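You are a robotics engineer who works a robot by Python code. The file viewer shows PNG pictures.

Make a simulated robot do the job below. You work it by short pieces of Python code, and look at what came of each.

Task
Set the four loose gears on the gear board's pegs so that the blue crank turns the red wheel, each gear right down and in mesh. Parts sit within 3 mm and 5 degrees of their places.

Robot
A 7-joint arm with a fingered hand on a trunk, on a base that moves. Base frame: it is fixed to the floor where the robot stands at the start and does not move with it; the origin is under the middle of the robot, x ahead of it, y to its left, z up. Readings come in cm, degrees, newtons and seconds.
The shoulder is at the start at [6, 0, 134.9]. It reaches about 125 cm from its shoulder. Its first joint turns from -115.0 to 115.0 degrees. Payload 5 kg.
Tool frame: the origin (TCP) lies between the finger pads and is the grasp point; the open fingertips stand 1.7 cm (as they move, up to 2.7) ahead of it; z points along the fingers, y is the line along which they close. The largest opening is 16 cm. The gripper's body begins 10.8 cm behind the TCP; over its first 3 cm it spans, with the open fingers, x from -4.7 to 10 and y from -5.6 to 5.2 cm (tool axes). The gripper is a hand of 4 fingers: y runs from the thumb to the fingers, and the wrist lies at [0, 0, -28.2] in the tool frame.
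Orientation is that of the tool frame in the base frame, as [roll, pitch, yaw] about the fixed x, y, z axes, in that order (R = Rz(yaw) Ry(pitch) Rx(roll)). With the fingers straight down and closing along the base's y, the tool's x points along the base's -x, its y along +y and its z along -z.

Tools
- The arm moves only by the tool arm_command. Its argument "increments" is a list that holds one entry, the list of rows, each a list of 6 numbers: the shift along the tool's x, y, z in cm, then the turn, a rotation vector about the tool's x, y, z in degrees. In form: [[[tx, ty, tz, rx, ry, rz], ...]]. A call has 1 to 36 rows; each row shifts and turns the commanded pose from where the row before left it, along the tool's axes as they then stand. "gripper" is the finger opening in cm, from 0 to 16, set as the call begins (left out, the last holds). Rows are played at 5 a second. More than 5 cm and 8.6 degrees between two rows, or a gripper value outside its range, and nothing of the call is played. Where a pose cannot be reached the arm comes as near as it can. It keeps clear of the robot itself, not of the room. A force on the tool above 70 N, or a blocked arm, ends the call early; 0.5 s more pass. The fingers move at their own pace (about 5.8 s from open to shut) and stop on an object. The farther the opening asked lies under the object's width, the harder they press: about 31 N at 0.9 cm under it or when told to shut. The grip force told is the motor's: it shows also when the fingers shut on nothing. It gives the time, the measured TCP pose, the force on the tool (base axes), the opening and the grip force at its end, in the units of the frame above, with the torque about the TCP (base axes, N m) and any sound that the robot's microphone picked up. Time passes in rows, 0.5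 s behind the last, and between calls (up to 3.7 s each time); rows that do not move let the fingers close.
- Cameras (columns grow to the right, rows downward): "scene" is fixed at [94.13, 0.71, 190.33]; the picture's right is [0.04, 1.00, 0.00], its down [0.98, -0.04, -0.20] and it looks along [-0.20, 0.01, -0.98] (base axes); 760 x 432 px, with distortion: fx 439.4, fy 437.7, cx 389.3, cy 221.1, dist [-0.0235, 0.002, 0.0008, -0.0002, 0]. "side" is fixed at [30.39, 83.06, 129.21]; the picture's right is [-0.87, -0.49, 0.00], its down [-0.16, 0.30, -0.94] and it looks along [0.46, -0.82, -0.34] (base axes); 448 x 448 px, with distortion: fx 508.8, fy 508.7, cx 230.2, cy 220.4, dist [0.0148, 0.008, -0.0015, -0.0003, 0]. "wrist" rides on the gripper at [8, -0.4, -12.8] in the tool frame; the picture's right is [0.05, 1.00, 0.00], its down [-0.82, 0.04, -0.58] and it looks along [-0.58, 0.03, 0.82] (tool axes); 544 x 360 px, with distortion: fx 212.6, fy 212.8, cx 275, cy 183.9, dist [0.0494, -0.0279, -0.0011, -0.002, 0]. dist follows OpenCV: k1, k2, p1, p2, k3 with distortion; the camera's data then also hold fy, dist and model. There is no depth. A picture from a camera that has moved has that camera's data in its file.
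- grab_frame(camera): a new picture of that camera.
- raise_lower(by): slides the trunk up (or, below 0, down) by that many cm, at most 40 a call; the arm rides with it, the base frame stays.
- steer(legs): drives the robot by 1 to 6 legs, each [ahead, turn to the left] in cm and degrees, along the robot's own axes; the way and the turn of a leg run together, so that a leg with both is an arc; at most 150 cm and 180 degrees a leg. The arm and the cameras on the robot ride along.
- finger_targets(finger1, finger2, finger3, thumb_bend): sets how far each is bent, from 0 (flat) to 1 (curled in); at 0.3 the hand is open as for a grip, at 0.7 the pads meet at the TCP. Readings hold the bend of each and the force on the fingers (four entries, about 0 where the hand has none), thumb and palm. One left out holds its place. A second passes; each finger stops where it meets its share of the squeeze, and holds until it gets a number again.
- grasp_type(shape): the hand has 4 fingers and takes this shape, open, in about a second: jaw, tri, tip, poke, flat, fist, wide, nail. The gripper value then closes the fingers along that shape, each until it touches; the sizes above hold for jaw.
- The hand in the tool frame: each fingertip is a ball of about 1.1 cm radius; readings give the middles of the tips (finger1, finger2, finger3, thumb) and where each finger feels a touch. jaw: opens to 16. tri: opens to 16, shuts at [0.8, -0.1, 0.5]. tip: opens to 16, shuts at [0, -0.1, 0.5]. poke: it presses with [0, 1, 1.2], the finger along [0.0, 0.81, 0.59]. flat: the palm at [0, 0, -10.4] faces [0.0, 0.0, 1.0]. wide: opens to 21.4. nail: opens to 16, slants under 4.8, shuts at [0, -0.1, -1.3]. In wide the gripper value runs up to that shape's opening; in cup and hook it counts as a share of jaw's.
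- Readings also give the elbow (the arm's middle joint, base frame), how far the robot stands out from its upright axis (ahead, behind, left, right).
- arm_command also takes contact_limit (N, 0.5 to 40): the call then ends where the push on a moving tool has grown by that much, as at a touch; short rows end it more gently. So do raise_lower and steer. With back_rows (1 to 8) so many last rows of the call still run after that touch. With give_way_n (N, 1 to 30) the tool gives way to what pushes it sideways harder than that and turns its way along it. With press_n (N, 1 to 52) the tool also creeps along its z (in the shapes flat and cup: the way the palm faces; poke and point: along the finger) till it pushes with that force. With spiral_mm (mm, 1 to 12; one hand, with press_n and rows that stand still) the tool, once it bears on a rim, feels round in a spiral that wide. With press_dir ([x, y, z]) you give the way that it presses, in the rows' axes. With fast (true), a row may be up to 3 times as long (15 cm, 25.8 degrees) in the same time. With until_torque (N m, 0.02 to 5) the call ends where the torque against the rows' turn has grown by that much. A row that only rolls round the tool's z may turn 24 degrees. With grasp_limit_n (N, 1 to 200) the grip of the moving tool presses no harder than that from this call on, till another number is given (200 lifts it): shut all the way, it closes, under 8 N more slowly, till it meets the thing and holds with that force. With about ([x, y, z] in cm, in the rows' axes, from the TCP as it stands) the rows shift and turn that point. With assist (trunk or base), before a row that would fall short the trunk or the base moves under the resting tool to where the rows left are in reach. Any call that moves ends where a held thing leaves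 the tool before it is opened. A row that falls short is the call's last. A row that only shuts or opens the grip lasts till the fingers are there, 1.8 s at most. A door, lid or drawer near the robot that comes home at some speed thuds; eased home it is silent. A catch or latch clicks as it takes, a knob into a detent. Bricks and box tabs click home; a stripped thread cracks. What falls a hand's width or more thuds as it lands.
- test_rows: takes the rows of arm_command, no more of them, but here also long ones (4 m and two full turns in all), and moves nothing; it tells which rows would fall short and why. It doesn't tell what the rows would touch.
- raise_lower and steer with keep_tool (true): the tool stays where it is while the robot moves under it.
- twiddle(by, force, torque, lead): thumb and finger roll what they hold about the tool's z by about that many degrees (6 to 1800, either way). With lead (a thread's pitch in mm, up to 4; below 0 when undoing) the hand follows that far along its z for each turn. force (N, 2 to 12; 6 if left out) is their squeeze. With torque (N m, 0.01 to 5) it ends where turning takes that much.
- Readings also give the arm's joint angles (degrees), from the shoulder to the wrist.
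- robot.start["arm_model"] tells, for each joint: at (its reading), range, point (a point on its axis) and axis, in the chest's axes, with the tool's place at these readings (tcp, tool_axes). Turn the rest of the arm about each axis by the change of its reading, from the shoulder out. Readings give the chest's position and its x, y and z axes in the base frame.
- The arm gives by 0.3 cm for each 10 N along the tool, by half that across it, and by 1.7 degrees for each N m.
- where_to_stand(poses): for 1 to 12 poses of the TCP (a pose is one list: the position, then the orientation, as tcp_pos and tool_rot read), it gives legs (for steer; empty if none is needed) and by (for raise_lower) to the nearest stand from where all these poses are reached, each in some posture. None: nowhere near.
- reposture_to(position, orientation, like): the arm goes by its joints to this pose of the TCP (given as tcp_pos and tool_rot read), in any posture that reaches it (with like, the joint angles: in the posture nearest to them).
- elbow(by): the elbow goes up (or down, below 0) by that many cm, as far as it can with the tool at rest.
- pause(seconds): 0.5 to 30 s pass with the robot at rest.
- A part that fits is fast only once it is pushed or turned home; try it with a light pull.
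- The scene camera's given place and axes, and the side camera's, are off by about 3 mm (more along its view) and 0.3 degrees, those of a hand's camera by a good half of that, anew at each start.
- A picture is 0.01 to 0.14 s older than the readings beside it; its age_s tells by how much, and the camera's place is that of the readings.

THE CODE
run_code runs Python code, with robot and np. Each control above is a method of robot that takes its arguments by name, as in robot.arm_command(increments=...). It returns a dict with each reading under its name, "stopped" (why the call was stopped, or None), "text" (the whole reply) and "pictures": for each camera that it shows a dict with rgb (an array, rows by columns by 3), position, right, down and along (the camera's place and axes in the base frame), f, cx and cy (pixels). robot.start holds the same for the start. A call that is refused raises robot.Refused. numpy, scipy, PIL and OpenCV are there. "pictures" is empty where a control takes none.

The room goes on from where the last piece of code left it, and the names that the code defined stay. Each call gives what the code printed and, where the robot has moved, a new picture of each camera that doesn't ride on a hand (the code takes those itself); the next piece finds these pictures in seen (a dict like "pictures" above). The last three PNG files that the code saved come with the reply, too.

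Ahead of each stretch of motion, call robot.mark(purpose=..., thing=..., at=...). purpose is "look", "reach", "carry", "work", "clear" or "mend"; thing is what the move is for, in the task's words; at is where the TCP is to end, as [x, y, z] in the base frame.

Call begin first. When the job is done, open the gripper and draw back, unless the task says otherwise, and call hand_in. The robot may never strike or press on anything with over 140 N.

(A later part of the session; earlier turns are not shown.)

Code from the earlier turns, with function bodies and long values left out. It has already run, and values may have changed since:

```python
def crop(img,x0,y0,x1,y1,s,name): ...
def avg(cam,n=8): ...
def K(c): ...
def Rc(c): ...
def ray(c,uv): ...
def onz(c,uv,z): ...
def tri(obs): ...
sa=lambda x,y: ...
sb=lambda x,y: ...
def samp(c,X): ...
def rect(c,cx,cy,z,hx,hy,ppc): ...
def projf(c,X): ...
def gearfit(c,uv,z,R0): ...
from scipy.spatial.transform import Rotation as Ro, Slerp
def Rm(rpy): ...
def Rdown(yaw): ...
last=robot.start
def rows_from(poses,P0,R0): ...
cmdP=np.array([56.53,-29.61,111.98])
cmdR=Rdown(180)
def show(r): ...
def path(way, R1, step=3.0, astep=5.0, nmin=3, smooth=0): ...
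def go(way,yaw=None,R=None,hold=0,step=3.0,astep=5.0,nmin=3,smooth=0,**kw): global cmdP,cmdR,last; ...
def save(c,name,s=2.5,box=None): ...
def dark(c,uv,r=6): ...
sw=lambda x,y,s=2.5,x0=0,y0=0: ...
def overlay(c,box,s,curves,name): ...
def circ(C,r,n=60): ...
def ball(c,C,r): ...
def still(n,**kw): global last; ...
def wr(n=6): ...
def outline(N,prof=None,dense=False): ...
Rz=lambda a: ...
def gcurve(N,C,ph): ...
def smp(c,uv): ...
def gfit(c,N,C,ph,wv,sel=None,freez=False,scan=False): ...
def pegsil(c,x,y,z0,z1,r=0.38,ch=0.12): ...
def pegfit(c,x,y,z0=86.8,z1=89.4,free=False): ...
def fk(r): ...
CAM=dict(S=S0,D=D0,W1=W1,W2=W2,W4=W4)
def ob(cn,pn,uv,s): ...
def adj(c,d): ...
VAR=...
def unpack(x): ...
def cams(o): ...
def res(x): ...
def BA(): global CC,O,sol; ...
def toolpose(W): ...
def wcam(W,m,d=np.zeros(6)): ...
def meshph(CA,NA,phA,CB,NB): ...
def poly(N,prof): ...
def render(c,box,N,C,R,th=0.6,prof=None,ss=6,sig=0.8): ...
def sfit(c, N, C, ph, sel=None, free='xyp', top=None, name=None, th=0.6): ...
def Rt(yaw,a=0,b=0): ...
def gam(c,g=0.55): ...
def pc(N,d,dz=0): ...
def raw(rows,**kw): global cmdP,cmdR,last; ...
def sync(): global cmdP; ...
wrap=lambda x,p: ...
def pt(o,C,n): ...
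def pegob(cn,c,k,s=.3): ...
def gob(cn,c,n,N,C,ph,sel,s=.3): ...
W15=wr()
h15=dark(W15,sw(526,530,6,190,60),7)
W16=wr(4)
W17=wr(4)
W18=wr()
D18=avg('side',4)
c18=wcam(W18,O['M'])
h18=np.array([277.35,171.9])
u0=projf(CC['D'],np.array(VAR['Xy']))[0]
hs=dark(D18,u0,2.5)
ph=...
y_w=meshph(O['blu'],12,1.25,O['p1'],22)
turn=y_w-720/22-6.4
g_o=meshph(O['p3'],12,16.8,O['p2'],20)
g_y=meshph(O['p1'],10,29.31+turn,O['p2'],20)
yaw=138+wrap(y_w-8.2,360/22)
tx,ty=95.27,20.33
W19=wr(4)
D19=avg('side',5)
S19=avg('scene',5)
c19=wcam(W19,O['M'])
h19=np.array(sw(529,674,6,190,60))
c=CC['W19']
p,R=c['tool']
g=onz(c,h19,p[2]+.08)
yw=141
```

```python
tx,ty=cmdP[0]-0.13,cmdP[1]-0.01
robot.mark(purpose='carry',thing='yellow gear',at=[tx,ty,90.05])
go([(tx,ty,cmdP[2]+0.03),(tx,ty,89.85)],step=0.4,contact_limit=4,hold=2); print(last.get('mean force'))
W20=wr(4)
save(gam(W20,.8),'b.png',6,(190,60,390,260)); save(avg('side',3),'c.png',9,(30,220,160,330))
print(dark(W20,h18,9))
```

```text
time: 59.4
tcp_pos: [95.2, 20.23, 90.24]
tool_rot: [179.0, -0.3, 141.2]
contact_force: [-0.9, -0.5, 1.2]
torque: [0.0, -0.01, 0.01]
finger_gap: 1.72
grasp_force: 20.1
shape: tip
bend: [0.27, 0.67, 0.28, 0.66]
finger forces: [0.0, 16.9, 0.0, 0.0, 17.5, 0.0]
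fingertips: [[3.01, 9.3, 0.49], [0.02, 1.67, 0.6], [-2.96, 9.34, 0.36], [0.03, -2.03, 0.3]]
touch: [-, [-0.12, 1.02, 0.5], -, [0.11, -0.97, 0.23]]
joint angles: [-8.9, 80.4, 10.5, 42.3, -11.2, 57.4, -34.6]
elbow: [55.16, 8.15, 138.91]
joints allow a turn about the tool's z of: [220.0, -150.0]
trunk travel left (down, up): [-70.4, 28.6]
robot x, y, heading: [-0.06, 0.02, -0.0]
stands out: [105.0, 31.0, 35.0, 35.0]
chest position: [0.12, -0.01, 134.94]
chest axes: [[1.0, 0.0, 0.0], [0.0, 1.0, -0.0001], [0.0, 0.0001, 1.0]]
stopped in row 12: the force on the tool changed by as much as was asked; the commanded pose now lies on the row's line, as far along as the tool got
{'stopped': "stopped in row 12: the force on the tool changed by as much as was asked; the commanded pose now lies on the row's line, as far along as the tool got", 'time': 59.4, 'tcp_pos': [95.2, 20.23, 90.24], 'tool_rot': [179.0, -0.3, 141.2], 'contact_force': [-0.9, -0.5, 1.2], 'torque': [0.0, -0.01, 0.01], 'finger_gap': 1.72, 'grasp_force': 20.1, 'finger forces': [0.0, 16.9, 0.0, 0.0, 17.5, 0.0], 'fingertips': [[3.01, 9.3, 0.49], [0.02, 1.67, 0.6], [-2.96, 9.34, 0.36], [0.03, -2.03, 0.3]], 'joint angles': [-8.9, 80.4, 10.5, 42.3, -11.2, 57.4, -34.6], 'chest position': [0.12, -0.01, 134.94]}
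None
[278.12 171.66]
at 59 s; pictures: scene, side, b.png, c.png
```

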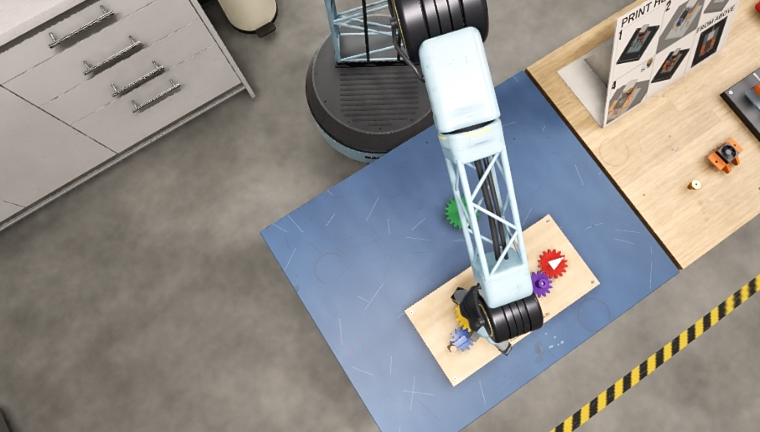

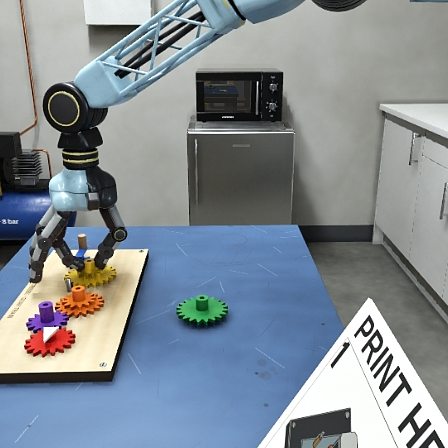

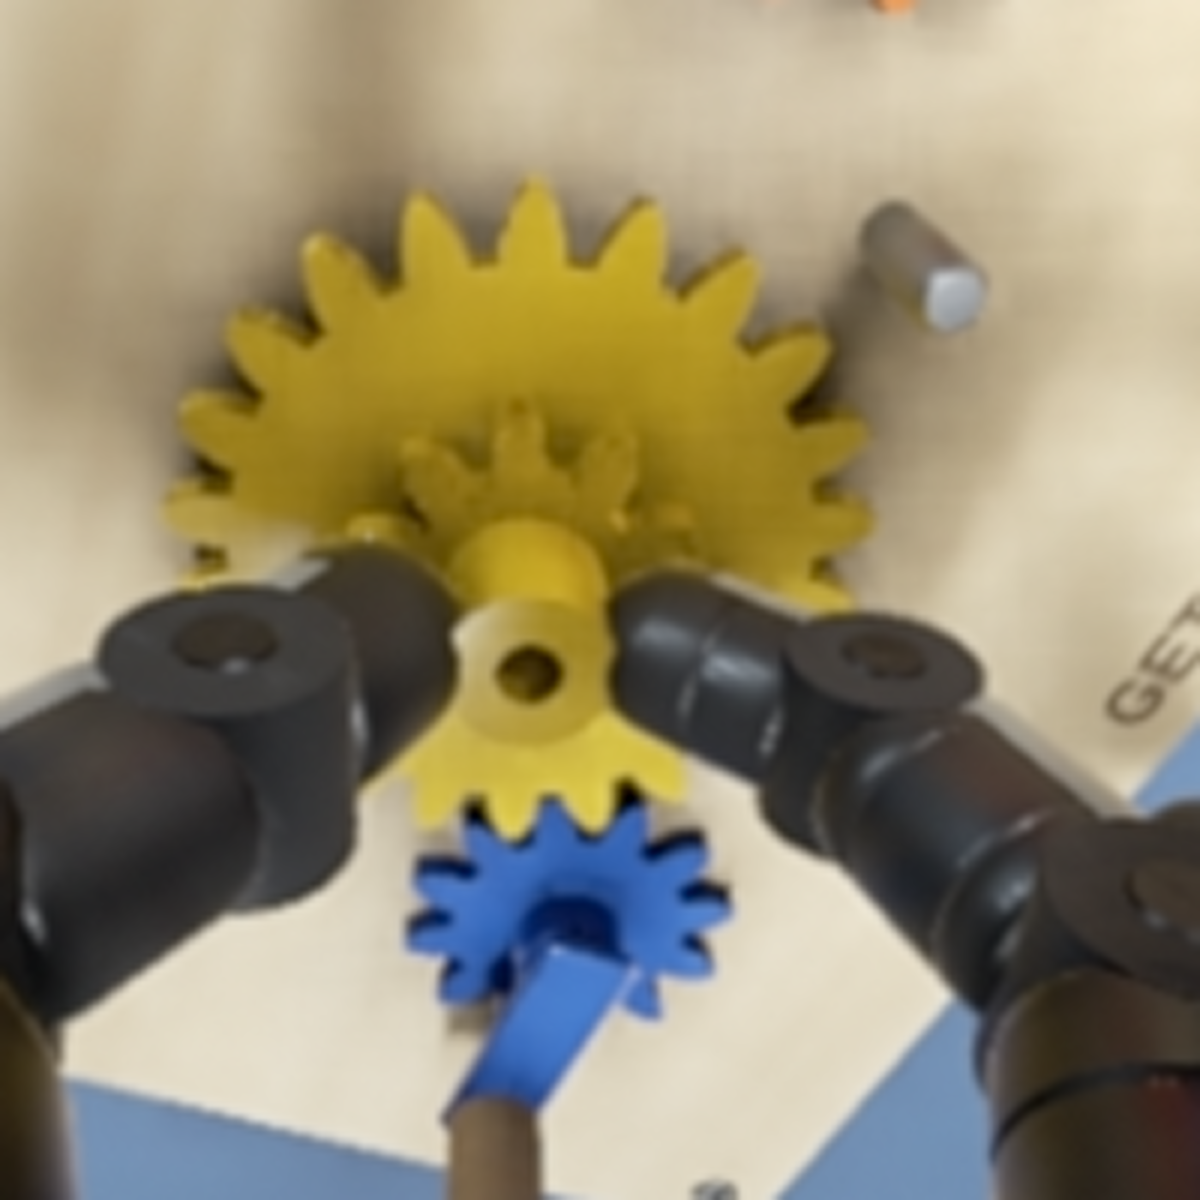

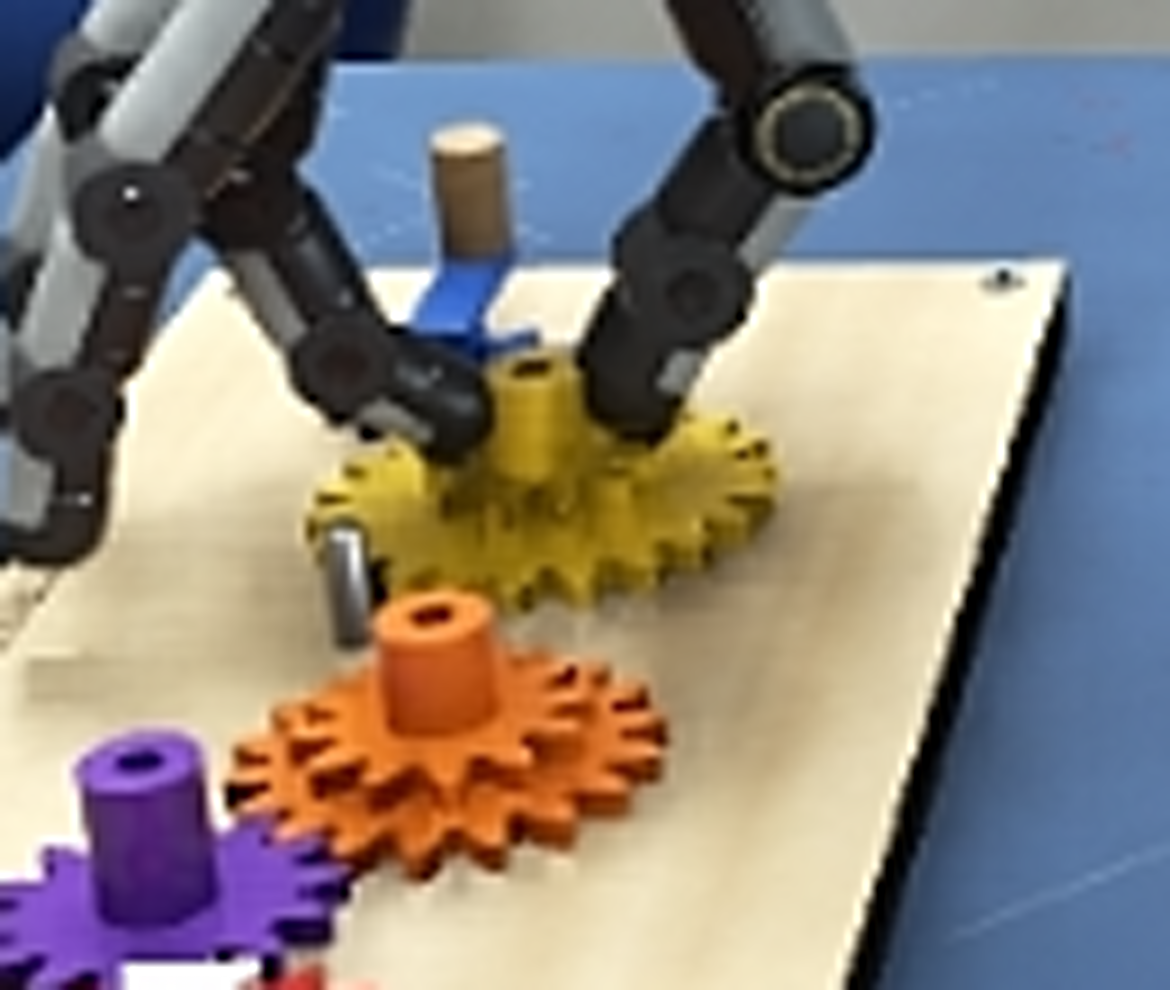

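```python
c=wcam(W20,O['M']); d=sfit(c,22,np.r_[O['p1'],87.55],11.5,sel=[(yw-80,yw+85),(yw+160,yw+205)],free='xyp')[0]; print(d)
g_o=meshph(O['p3'],12,16.8,O['p2'],20); g_y=meshph(O['p1'],10,29.31+d['p']-720/22-6.4,O['p2'],20); dt=2*(g_y-g_o); print(g_o,g_y,dt)
assert 2<dt<5.5
sync()
robot.mark(purpose='work',thing='yellow gear',at=[95.18,20.35,90.1])
raw([[0,0,0,0,0,-dt/3]]*3+[[0]*6],press_n=4)
assert last['tcp_pos'][2]<90.3
robot.mark(purpose='clear',thing='yellow gear',at=[95.18,20.35,96])
sync(); go([cmdP+[0,0,0.15]],nmin=1,gripper=3.8,hold=4)
assert last['finger_gap']>2.8
sync()
robot.mark(purpose='reach',thing='green gear',at=[71.2,19.33,88.47])
go([(cmdP[0],cmdP[1],96),(71.2,19.33,95.5),(71.2,19.33,92)],yaw=128,step=4,smooth=3,hold=2)
W21=wr(); S21=avg('scene',6); D21=avg('side',6); save(W21,'a.png')
save(S21,'b.png',9,(430,235,590,370)); save(D21,'c.png',9,(10,225,140,370))
```

```text
{'x': 95.118, 'y': 20.29, 'z': 87.55, 'p': 11.648, 'a': 0.0, 'b': 0.0}
6.445852566484433 8.305609166329702 3.719513199690539
sync [95.2  20.23 90.24] -> [95.16 20.39 90.13]
{'stopped': None, 'time': 60.5, 'tcp_pos': [95.19, 20.23, 90.21], 'tool_rot': [178.9, -0.2, 145.2], 'contact_force': [-0.1, -0.8, 2.6], 'torque': [-0.01, 0.0, 0.01], 'finger_gap': 1.72, 'grasp_force': 20.3, 'finger forces': [0.0, 16.9, 0.0, 0.1, 17.7, 0.1], 'fingertips': [[3.01, 9.3, 0.49], [0.0, 1.7, 0.52], [-2.96, 9.34, 0.36], [0.03, -2.03, 0.3]], 'joint angles': [-8.7, 80.4, 11.2, 42.3, -11.9, 57.4, -38.3], 'chest position': [0.1, -0.01, 134.95]}
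None ['chest position: [0.1, -0.01, 134.95]', 'chest axes: [[1.0, 0.0, 0.0001], [0.0, 1.0, -0.0001], [-0.0001, 0.0001, 1.0]]']
sync [95.16 20.39 90.21] -> [95.2  20.37 89.95]
{'stopped': None, 'time': 62.1, 'tcp_pos': [95.19, 20.39, 90.01], 'tool_rot': [178.9, -0.3, 145.3], 'contact_force': [0.0, 0.1, 0.6], 'torque': [-0.02, -0.02, 0.02], 'finger_gap': 3.97, 'grasp_force': 0.0, 'finger forces': [0.0, 0.0, 0.0, 0.0, 0.1, 0.0], 'fingertips': [[3.01, 12.15, -1.34], [0.04, 2.91, 0.55], [-2.98, 12.13, -1.18], [0.04, -3.23, 0.41]], 'joint angles': [-8.6, 80.5, 11.2, 42.3, -11.9, 57.4, -38.4], 'chest position': [0.13, -0.01, 134.95]}
sync [95.2  20.37 90.1 ] -> [95.19 20.34 90.07]
{'stopped': None, 'time': 65.2, 'tcp_pos': [71.15, 19.4, 91.98], 'tool_rot': [180.0, 0.2, 128.1], 'contact_force': [0.2, -0.3, 0.0], 'torque': [0.0, 0.02, -0.05], 'finger_gap': 4.01, 'grasp_force': 0.0, 'finger forces': [0.0, 0.0, 0.1, 0.0, 0.0, 0.0], 'fingertips': [[2.92, 12.38, -1.53], [0.04, 2.91, 0.55], [-3.01, 12.41, -1.5], [0.04, -3.23, 0.41]], 'joint angles': [-13.4, 55.7, 4.4, 98.1, -8.6, 26.5, -14.5], 'chest position': [0.1, 0.0, 134.95]}
at 65 s; pictures: scene, side, a.png, b.png, c.png
```

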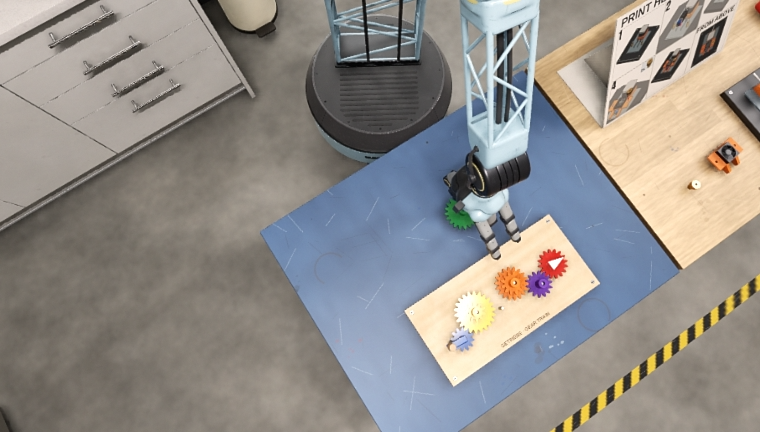

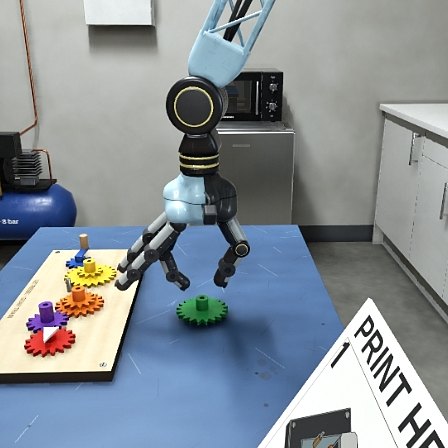

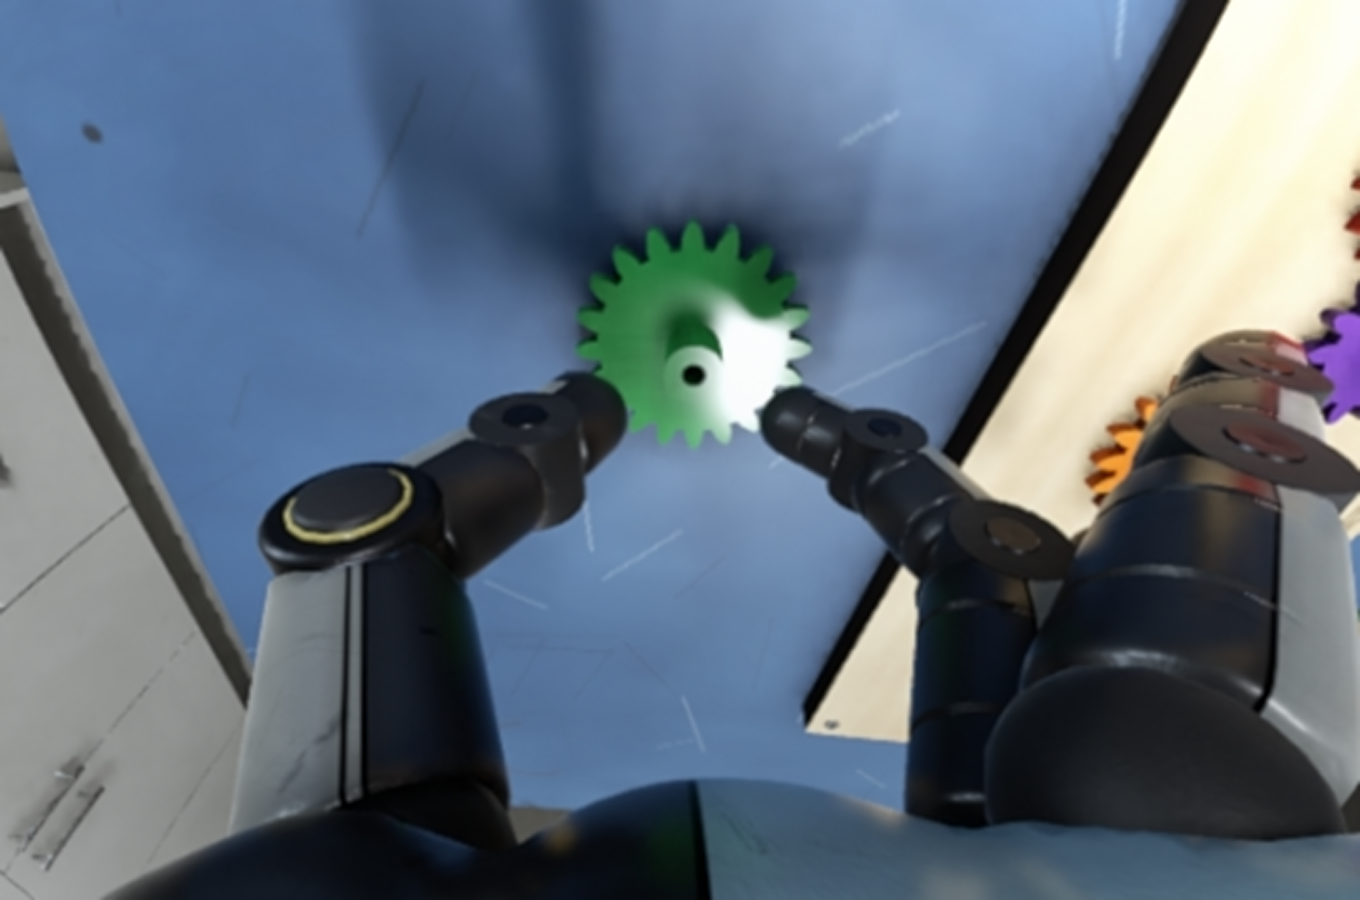

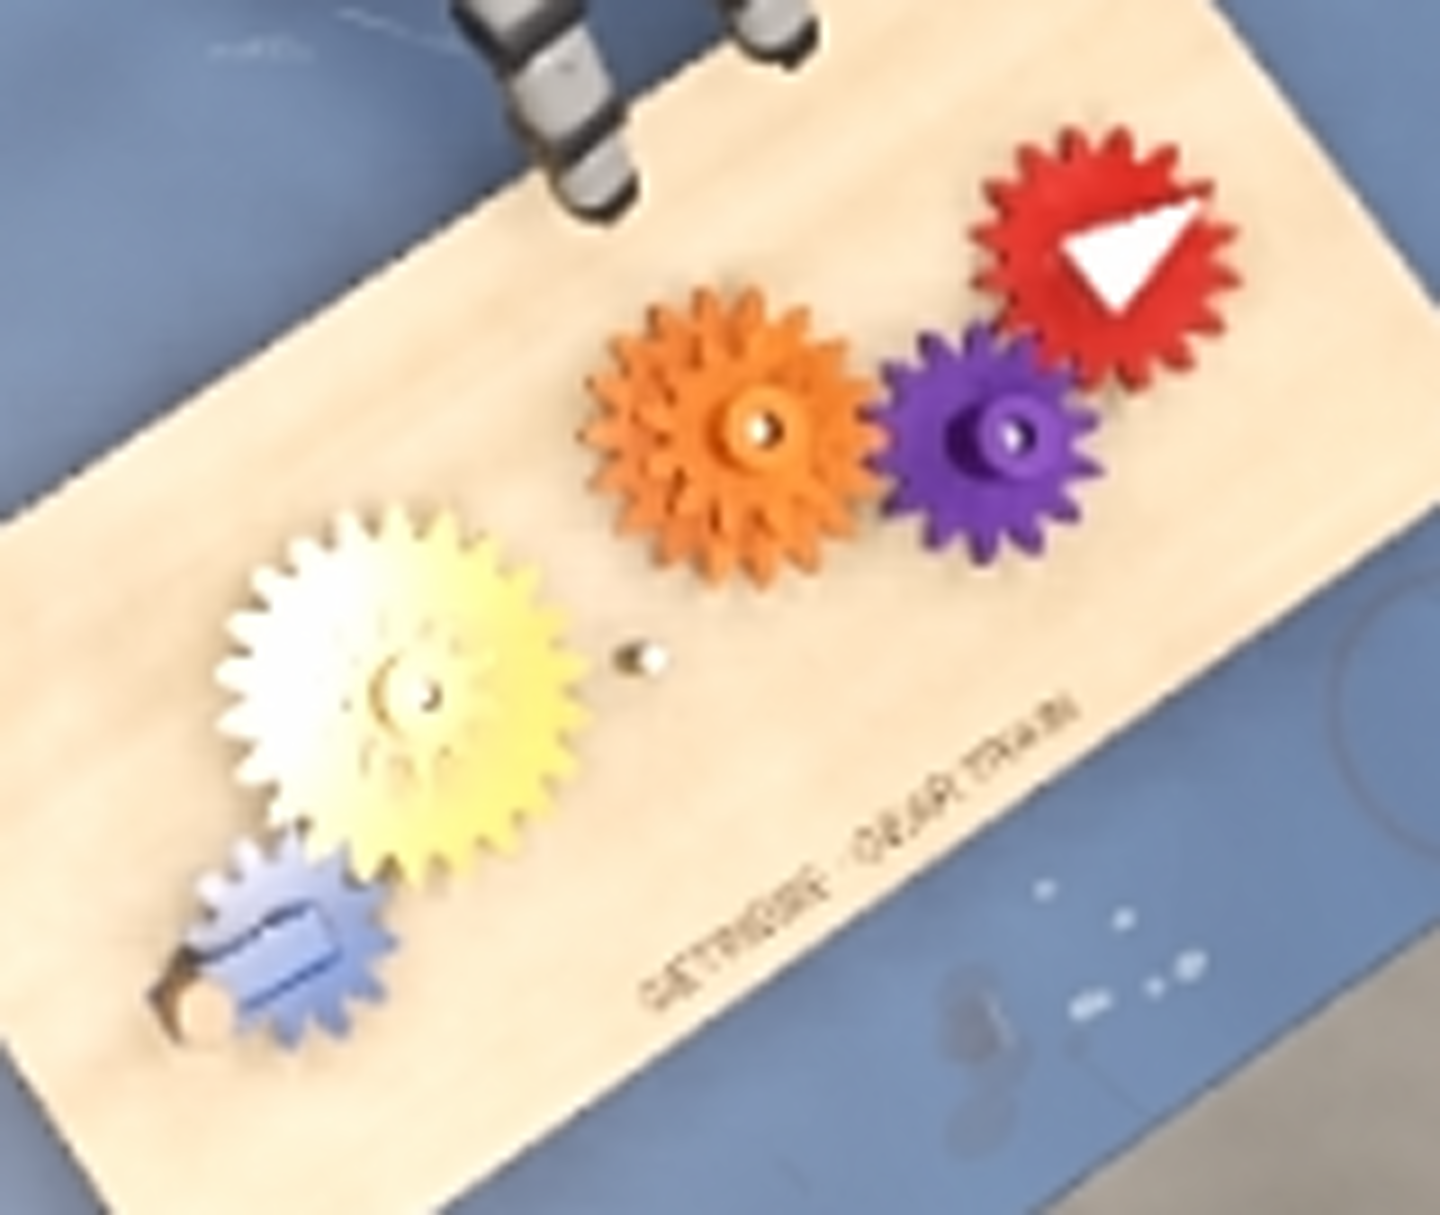

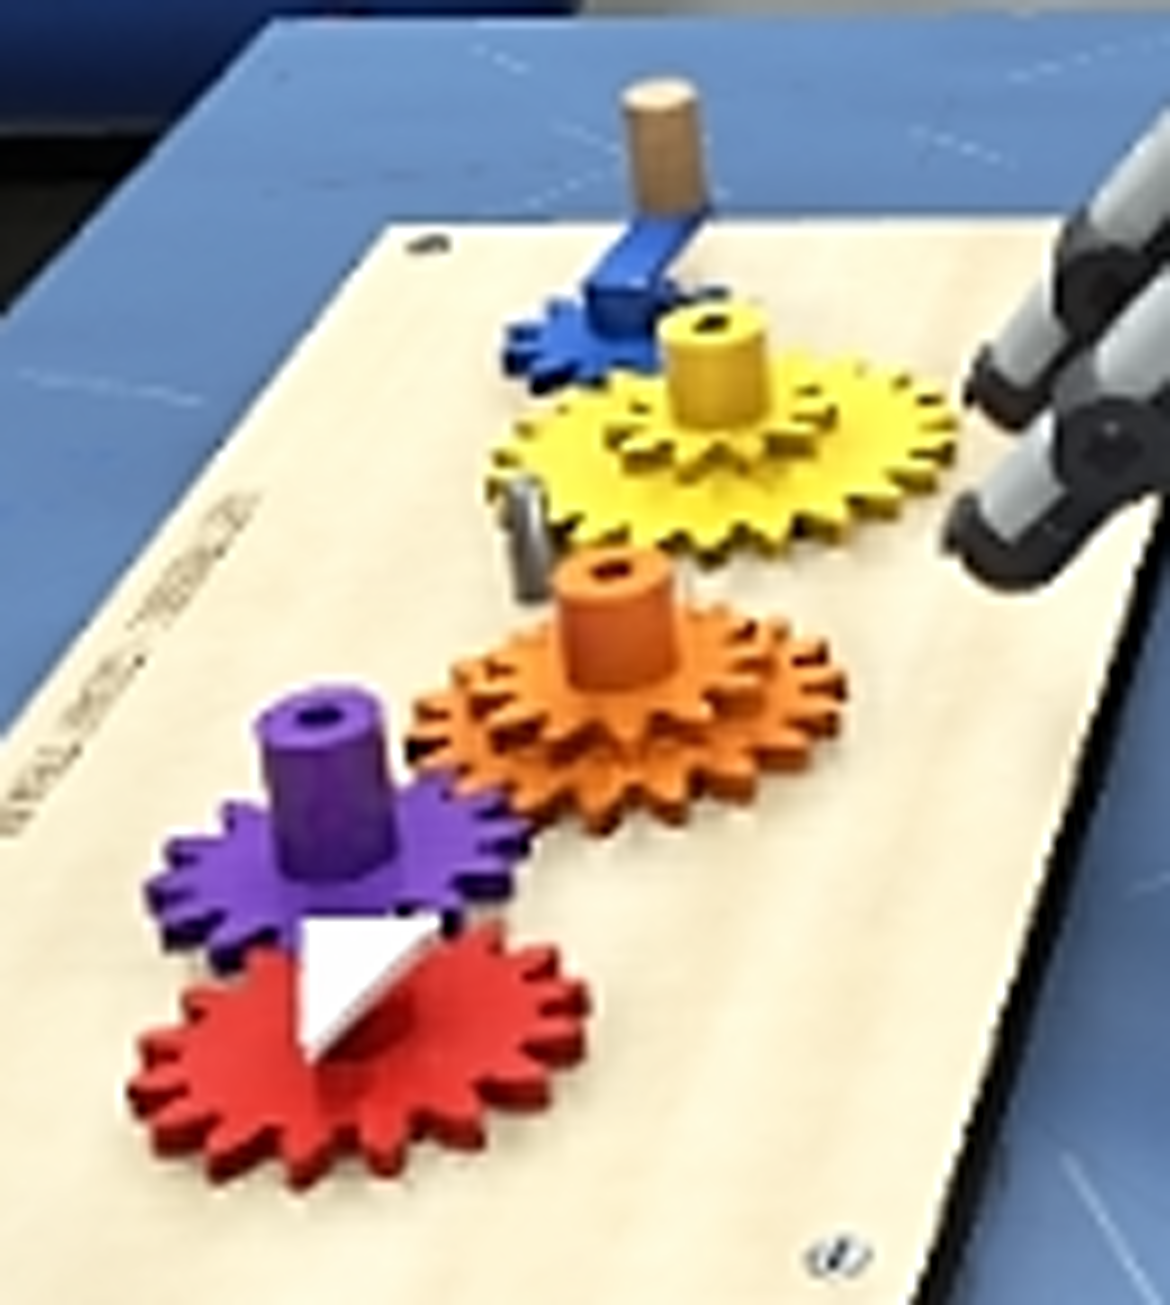

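```python
c=wcam(W21,O['M']); h21=dark(W21,sw(693,374),7); g=onz(c,h21,88.5); p,R=c['tool']; print('hole',g,p,cmdP)
print(sfit(c,20,np.r_[g[:2],86.45],5.6,sel=[(35,230),(280,335)],free='xyzp'))
cs=adj(S21,O['S']); cd=adj(D21,O['D'])
print('yel',sfit(cs,22,np.r_[O['p1'],87.55],15.3,sel=[(0,80),(115,300)]),sfit(cd,22,np.r_[O['p1'],87.55],15.3,sel=[(30,85),(130,215)]))
print('yel hub',tri([(cs,sw(423,693,9,430,235)),(cd,sw(711,322,9,10,225))]))
t=np.r_[cmdP[:2]+(g-p-R@np.array([-0.03,-0.01,0]))[:2],88.48]; print(t)
assert np.linalg.norm(t[:2]-cmdP[:2])<0.3
robot.mark(purpose='reach',thing='green gear',at=list(t))
go([t],step=1.8,gripper=3.0,hold=1)
W22=wr(4)
still(2,gripper=0.8,grasp_limit_n=20); print(last.get('touch'))
W23=wr(4)
print(dark(W22,(278,171),9),dark(W23,(278,171),9))
save(W23,'b.png',6,(190,70,370,220))
assert last['finger_gap']<1.95 and last['finger_gap']>1.5
robot.mark(purpose='carry',thing='green gear',at=[94.52,26.35,90.1])
go([(cmdP[0],cmdP[1],96),(94.5,26.33,96),(94.5,26.33,94.0)],yaw=128.5,step=3.8,smooth=3,hold=2)
W24=wr(); D24=avg('side',5); S24=avg('scene',5); save(W24,'a.png')
h24=dark(W24,(278,172),9);print(h24); save(D24,'c.png',9,(10,225,140,370))
```

```text
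hole [71.22 19.33 88.5 ] [71.17 19.46 92.02] [71.2  19.33 92.  ]
({'x': 71.218, 'y': 19.358, 'z': 86.45, 'p': 5.476, 'a': 0.0, 'b': 0.0}, 0.377)
yel ({'x': 95.27, 'y': 20.235, 'z': 87.55, 'p': 15.231, 'a': 0.0, 'b': 0.0}, 0.104) ({'x': 95.239, 'y': 20.426, 'z': 87.55, 'p': 15.3, 'a': 0.0, 'b': 0.0}, 2.453)
yel hub (array([95.28, 20.36, 90.26]), [array([0.1, 0.2]), array([0.2, 0. ])])
[71.23 19.22 88.48]
{'stopped': None, 'time': 66.5, 'tcp_pos': [71.17, 19.34, 88.51], 'tool_rot': [180.0, 0.2, 128.1], 'contact_force': [-0.1, -0.4, 1.1], 'torque': [0.04, -0.01, 0.0], 'finger_gap': 2.88, 'grasp_force': 0.1, 'finger forces': [0.0, 0.0, 0.0, 0.1, 0.0, 0.1], 'fingertips': [[2.92, 12.38, -1.53], [-0.13, 2.44, 0.56], [-2.95, 12.1, -1.17], [-0.03, -2.7, 0.34]], 'joint angles': [-13.5, 59.1, 4.0, 96.7, -8.9, 24.5, -14.4], 'chest position': [0.13, -0.01, 134.95]}
{'stopped': None, 'time': 68.0, 'tcp_pos': [71.17, 19.33, 88.51], 'tool_rot': [180.0, 0.2, 128.1], 'contact_force': [-0.5, -0.7, 0.2], 'torque': [-0.02, -0.03, 0.02], 'finger_gap': 1.62, 'grasp_force': 20.2, 'finger forces': [0.0, 18.4, 0.0, 0.0, 18.4, 0.0], 'fingertips': [[3.0, 10.59, -0.17], [-0.03, 1.78, 0.67], [-2.97, 10.8, -0.07], [0.07, -1.95, 0.3]], 'joint angles': [-13.5, 59.1, 4.0, 96.7, -8.9, 24.5, -14.4], 'chest position': [0.13, -0.01, 134.95]}
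[None, [-0.01, 0.97, 0.54], None, [0.03, -0.95, 0.31]]
[273.13 169.92] [277.99 170.89]
{'stopped': None, 'time': 71.1, 'tcp_pos': [94.49, 26.31, 93.97], 'tool_rot': [-179.7, 0.1, 128.6], 'contact_force': [-0.4, 0.2, -0.3], 'torque': [-0.02, -0.04, 0.02], 'finger_gap': 1.6, 'grasp_force': 19.9, 'finger forces': [0.0, 18.5, 0.0, 0.0, 18.3, 0.0], 'fingertips': [[3.0, 9.56, 0.42], [-0.03, 1.78, 0.67], [-2.95, 9.52, 0.43], [0.0, -1.9, 0.44]], 'joint angles': [-14.5, 79.0, 6.7, 39.4, -7.6, 62.2, -19.3], 'chest position': [0.12, -0.01, 134.95]}
[278.31 170.64]
at 71 s; pictures: scene, side, b.png, a.png, c.png
```

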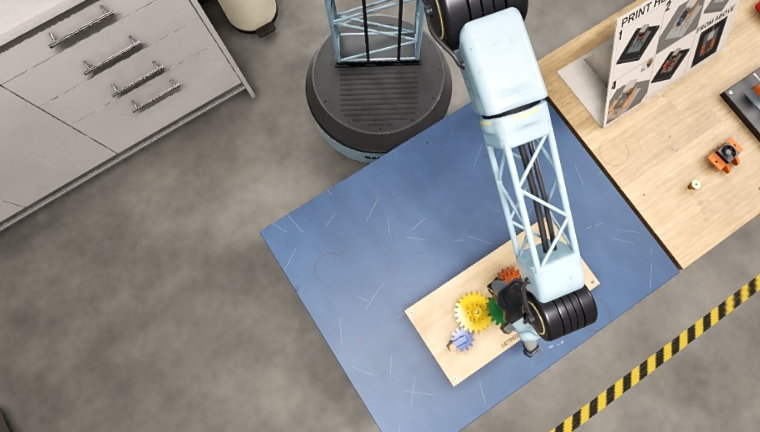

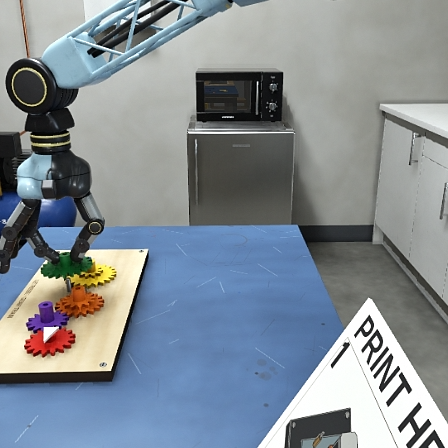

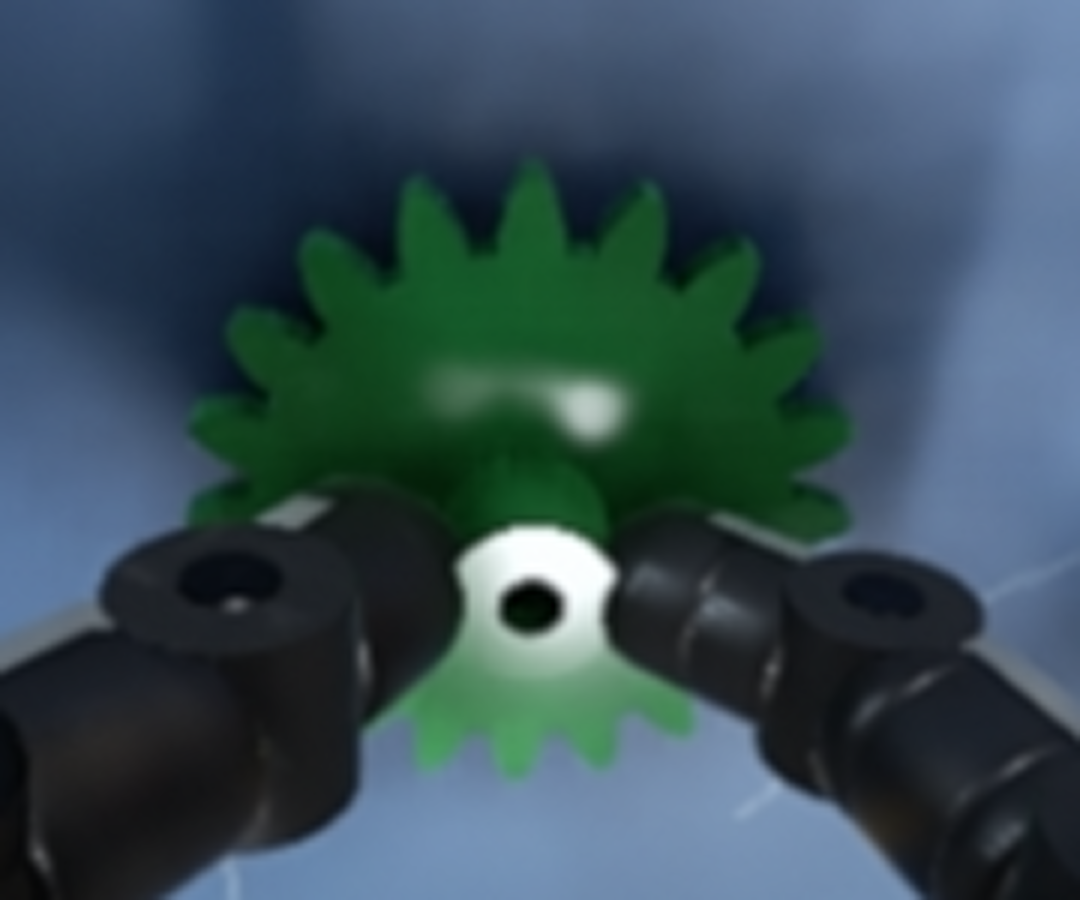

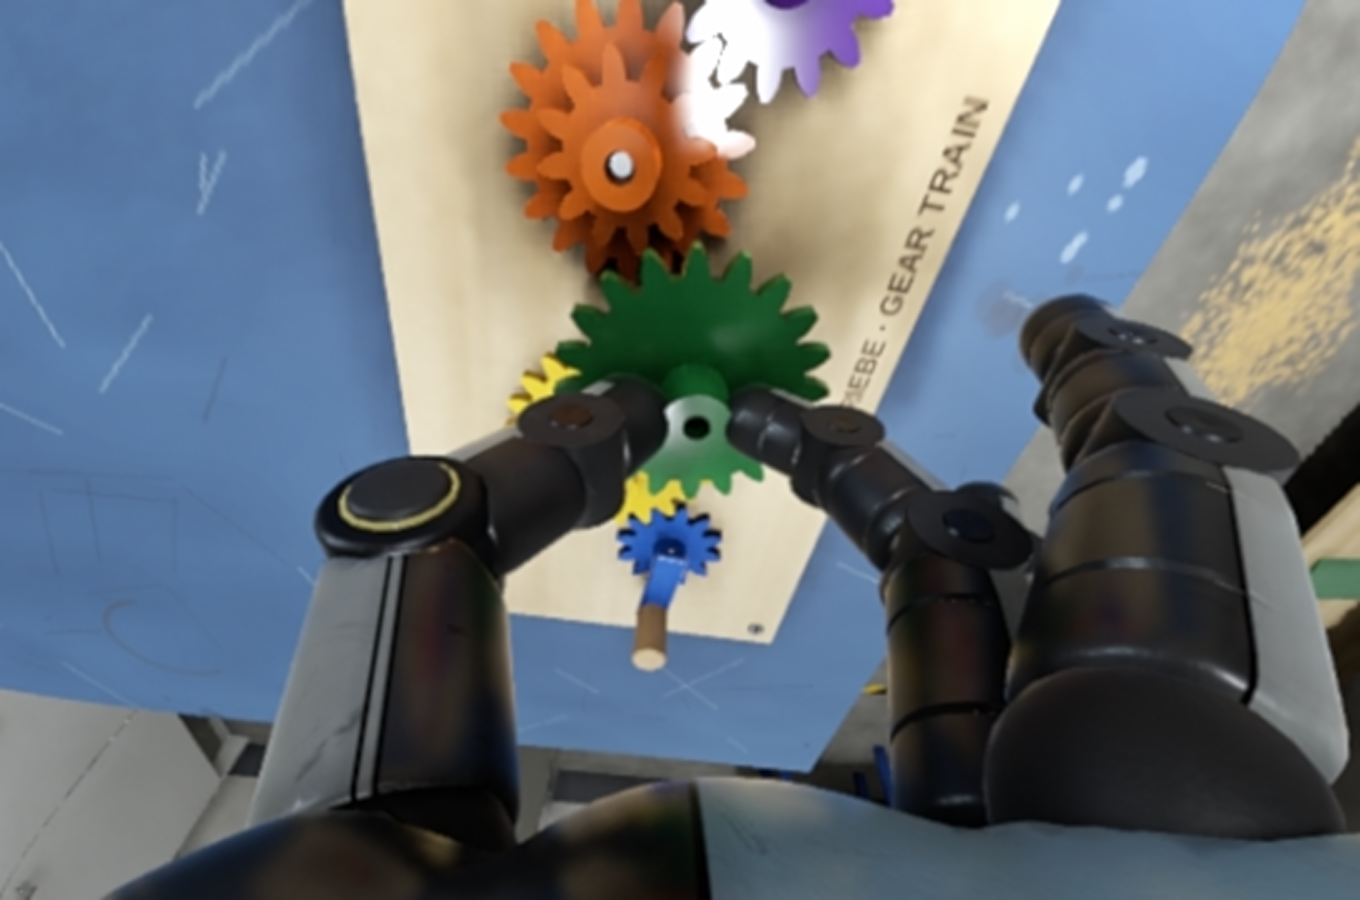

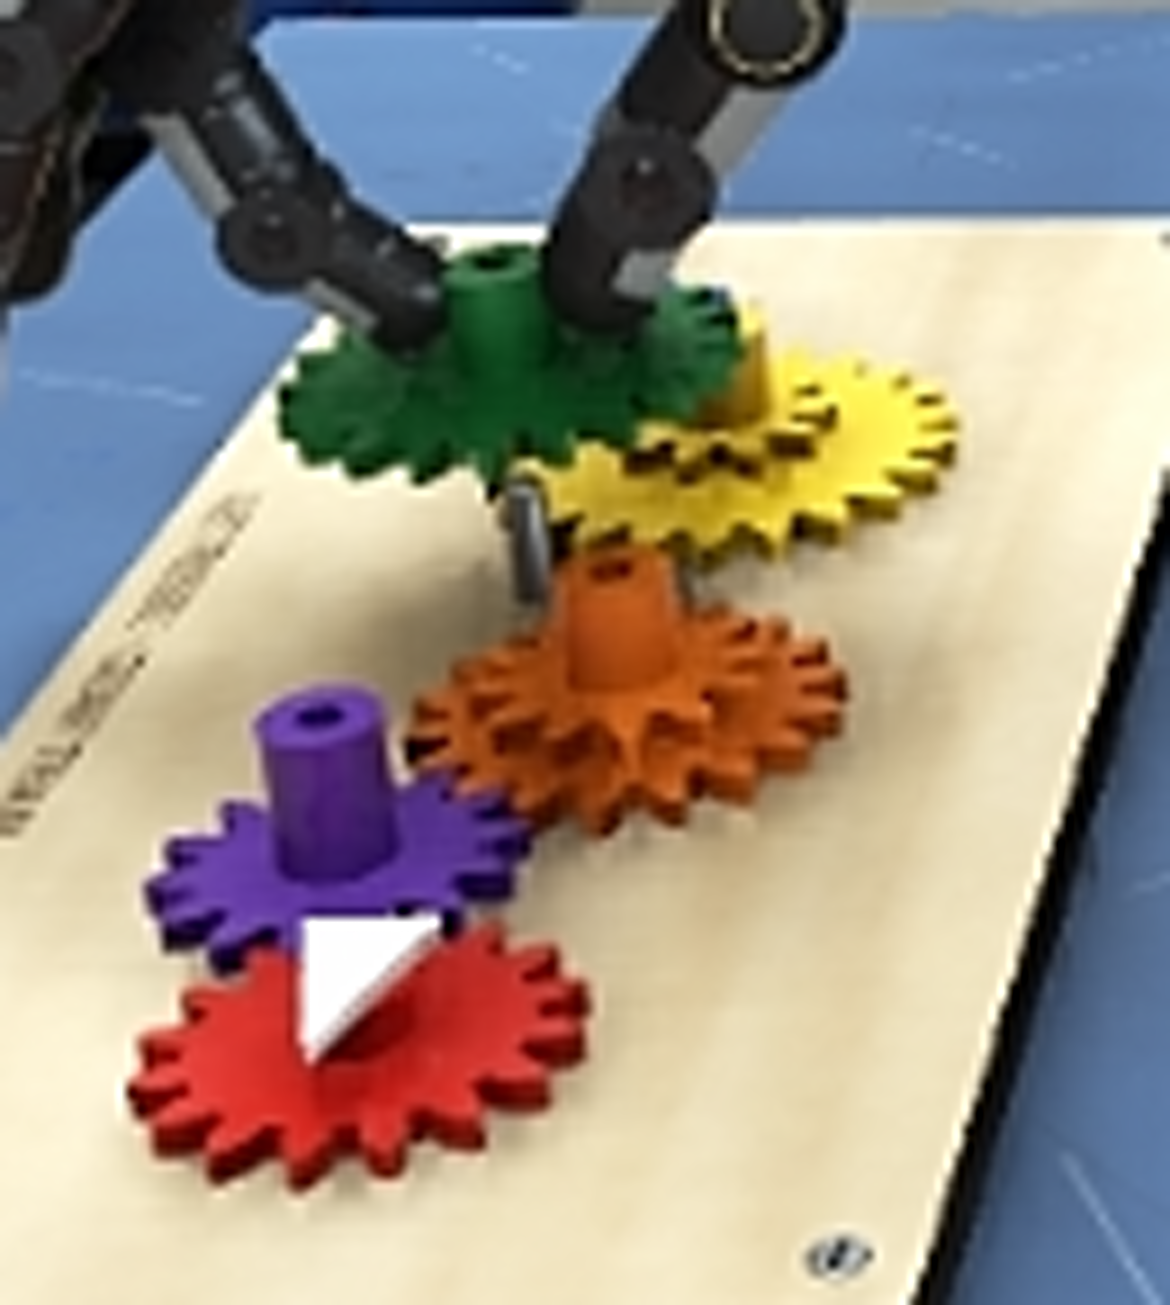

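```python
CAM['W24']=W24;VAR['W24']=np.zeros(6); c24=wcam(W24,O['M'])
inv=dict(W24); inv['rgb']=np.repeat(255-W24['rgb'][...,2:3],3,-1); u3=dark(inv,sw(621,165),7); print(u3,sw(621,165))
ob('W24','p3t',u3,.3)
for k,uv in dict(c3=(772,644),s3=(756,629)).items(): ob('W24',k,sw(*uv),.5)
gob('W24',c24,'blu',12,(101.26,17.03,87.48),-3,[(170,270),(320,100)],.3)
VAR['Xg']=[94.55,26.35,94.1]; ob('W24','Xg',h24,.25); hs=dark(D24,sw(492,262,9,10,225),2.5); print(hs,sw(492,262,9,10,225)); ob('D','Xg',hs,.3)
import io,contextlib
with contextlib.redirect_stdout(io.StringIO()) as f: BA()
print('\n'.join(l for l in f.getvalue().splitlines() if l.split()[0] in('p1','p2','p3','W24','Xg','z','M') or l[0]=='['))
c=CC['W24'];p,R=c['tool']; g=onz(c,h24,p[2]+.07); yw=128.5; print(p,g,p-cmdP)
sel=[(yw-80,yw+85),(yw+160,yw+205)]
print(sfit(c,20,g-[0,0,2.05],4,sel=sel,free='xyzp',top=g,name='b.png'))
print(sfit(c,20,g-[0,0,2.05],4,sel=sel,free='xyzpab'))
print('side',sfit(adj(D24,O['D']),20,g-[0,0,2.05],4,sel=[(20,260)],free='xyp'),sfit(adj(D24,O['D']),20,g-[0,0,2.05],4,sel=[(20,260)],free='xypab'))
print('scene',sfit(adj(S24,O['S']),20,g-[0,0,2.05],4,sel=[(240,330)],free='xyp'))
print('ora',sfit(c,18,np.r_[O['p3'],87.55],6.7,sel=[(140,270),(0,50)],free='xyp'),sfit(c,12,np.r_[O['p3'],88.2],16.7,sel=[(120,60)],free='xyp',name='a.png'))
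print(meshph(O['p3'],12,16.8,O['p2'],20),meshph(O['p1'],10,29.31+15.27-720/22-6.4,O['p2'],20))
```

```text
[248.01  65.2 ] (248.1, 65.7)
W24 blu {'x': 101.136, 'y': 17.008, 'z': 87.48, 'p': -4.355, 'a': 0.0, 'b': 0.0}
[ 64.32 253.43] (64.22222222222223, 253.66666666666666)
M [ 0.05 -0.22 -0.05 -0.02 -0.45  0.06] +- [0.06 0.05 0.08 0.1  0.14 0.09]
z [88.53 86.87 89.48] +- [0.09 0.09 0.09]
p1 [95.22 20.39] +- [0.05 0.05]
p2 [94.58 26.37] +- [0.05 0.05]
p3 [88.98 29.47] +- [0.05 0.05]
W24 [ 0.06 -0.   -0.01  0.01  0.01 -0.01] +- [0.04 0.03 0.04 0.1  0.09 0.08]
Xg [94.5  26.51 94.19] +- [0.08 0.07 0.13]
[('S', 'c1', array([-0.73, -1.83])), ('D', 'c3', array([-1.76,  0.4 ])), ('W1', 'knob', array([ 0.03, -2.68])), ('W1', 'p1t', array([0.22, 2.64])), ('S', 'Xph', array([ 1.7 , -0.48]))] 0.6147728059894937
[94.52 26.43 94.07] [94.52 26.49 94.14] [0.02 0.1  0.07]
({'x': 94.456, 'y': 26.396, 'z': 92.086, 'p': 3.967, 'a': -2.529, 'b': 1.859}, 0.629)
({'x': 94.472, 'y': 26.397, 'z': 92.063, 'p': 4.015, 'a': -1.661, 'b': 2.766}, 0.619)
side ({'x': 94.3, 'y': 26.521, 'z': 92.088, 'p': 4.536, 'a': 0.0, 'b': 0.0}, 1.921) ({'x': 94.49, 'y': 26.399, 'z': 92.088, 'p': 3.72, 'a': -2.658, 'b': 1.762}, 1.543)
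scene ({'x': 94.52, 'y': 26.504, 'z': 92.088, 'p': 3.023, 'a': 0.0, 'b': 0.0}, 0.435)
ora ({'x': 89.011, 'y': 29.482, 'z': 87.55, 'p': 7.035, 'a': 0.0, 'b': 0.0}, 0.413) ({'x': 89.03, 'y': 29.478, 'z': 88.2, 'p': 16.683, 'a': 0.0, 'b': 0.0}, 0.645)
6.470322831100077 6.490235310436674
at 71 s; pictures: b.png, a.png
```

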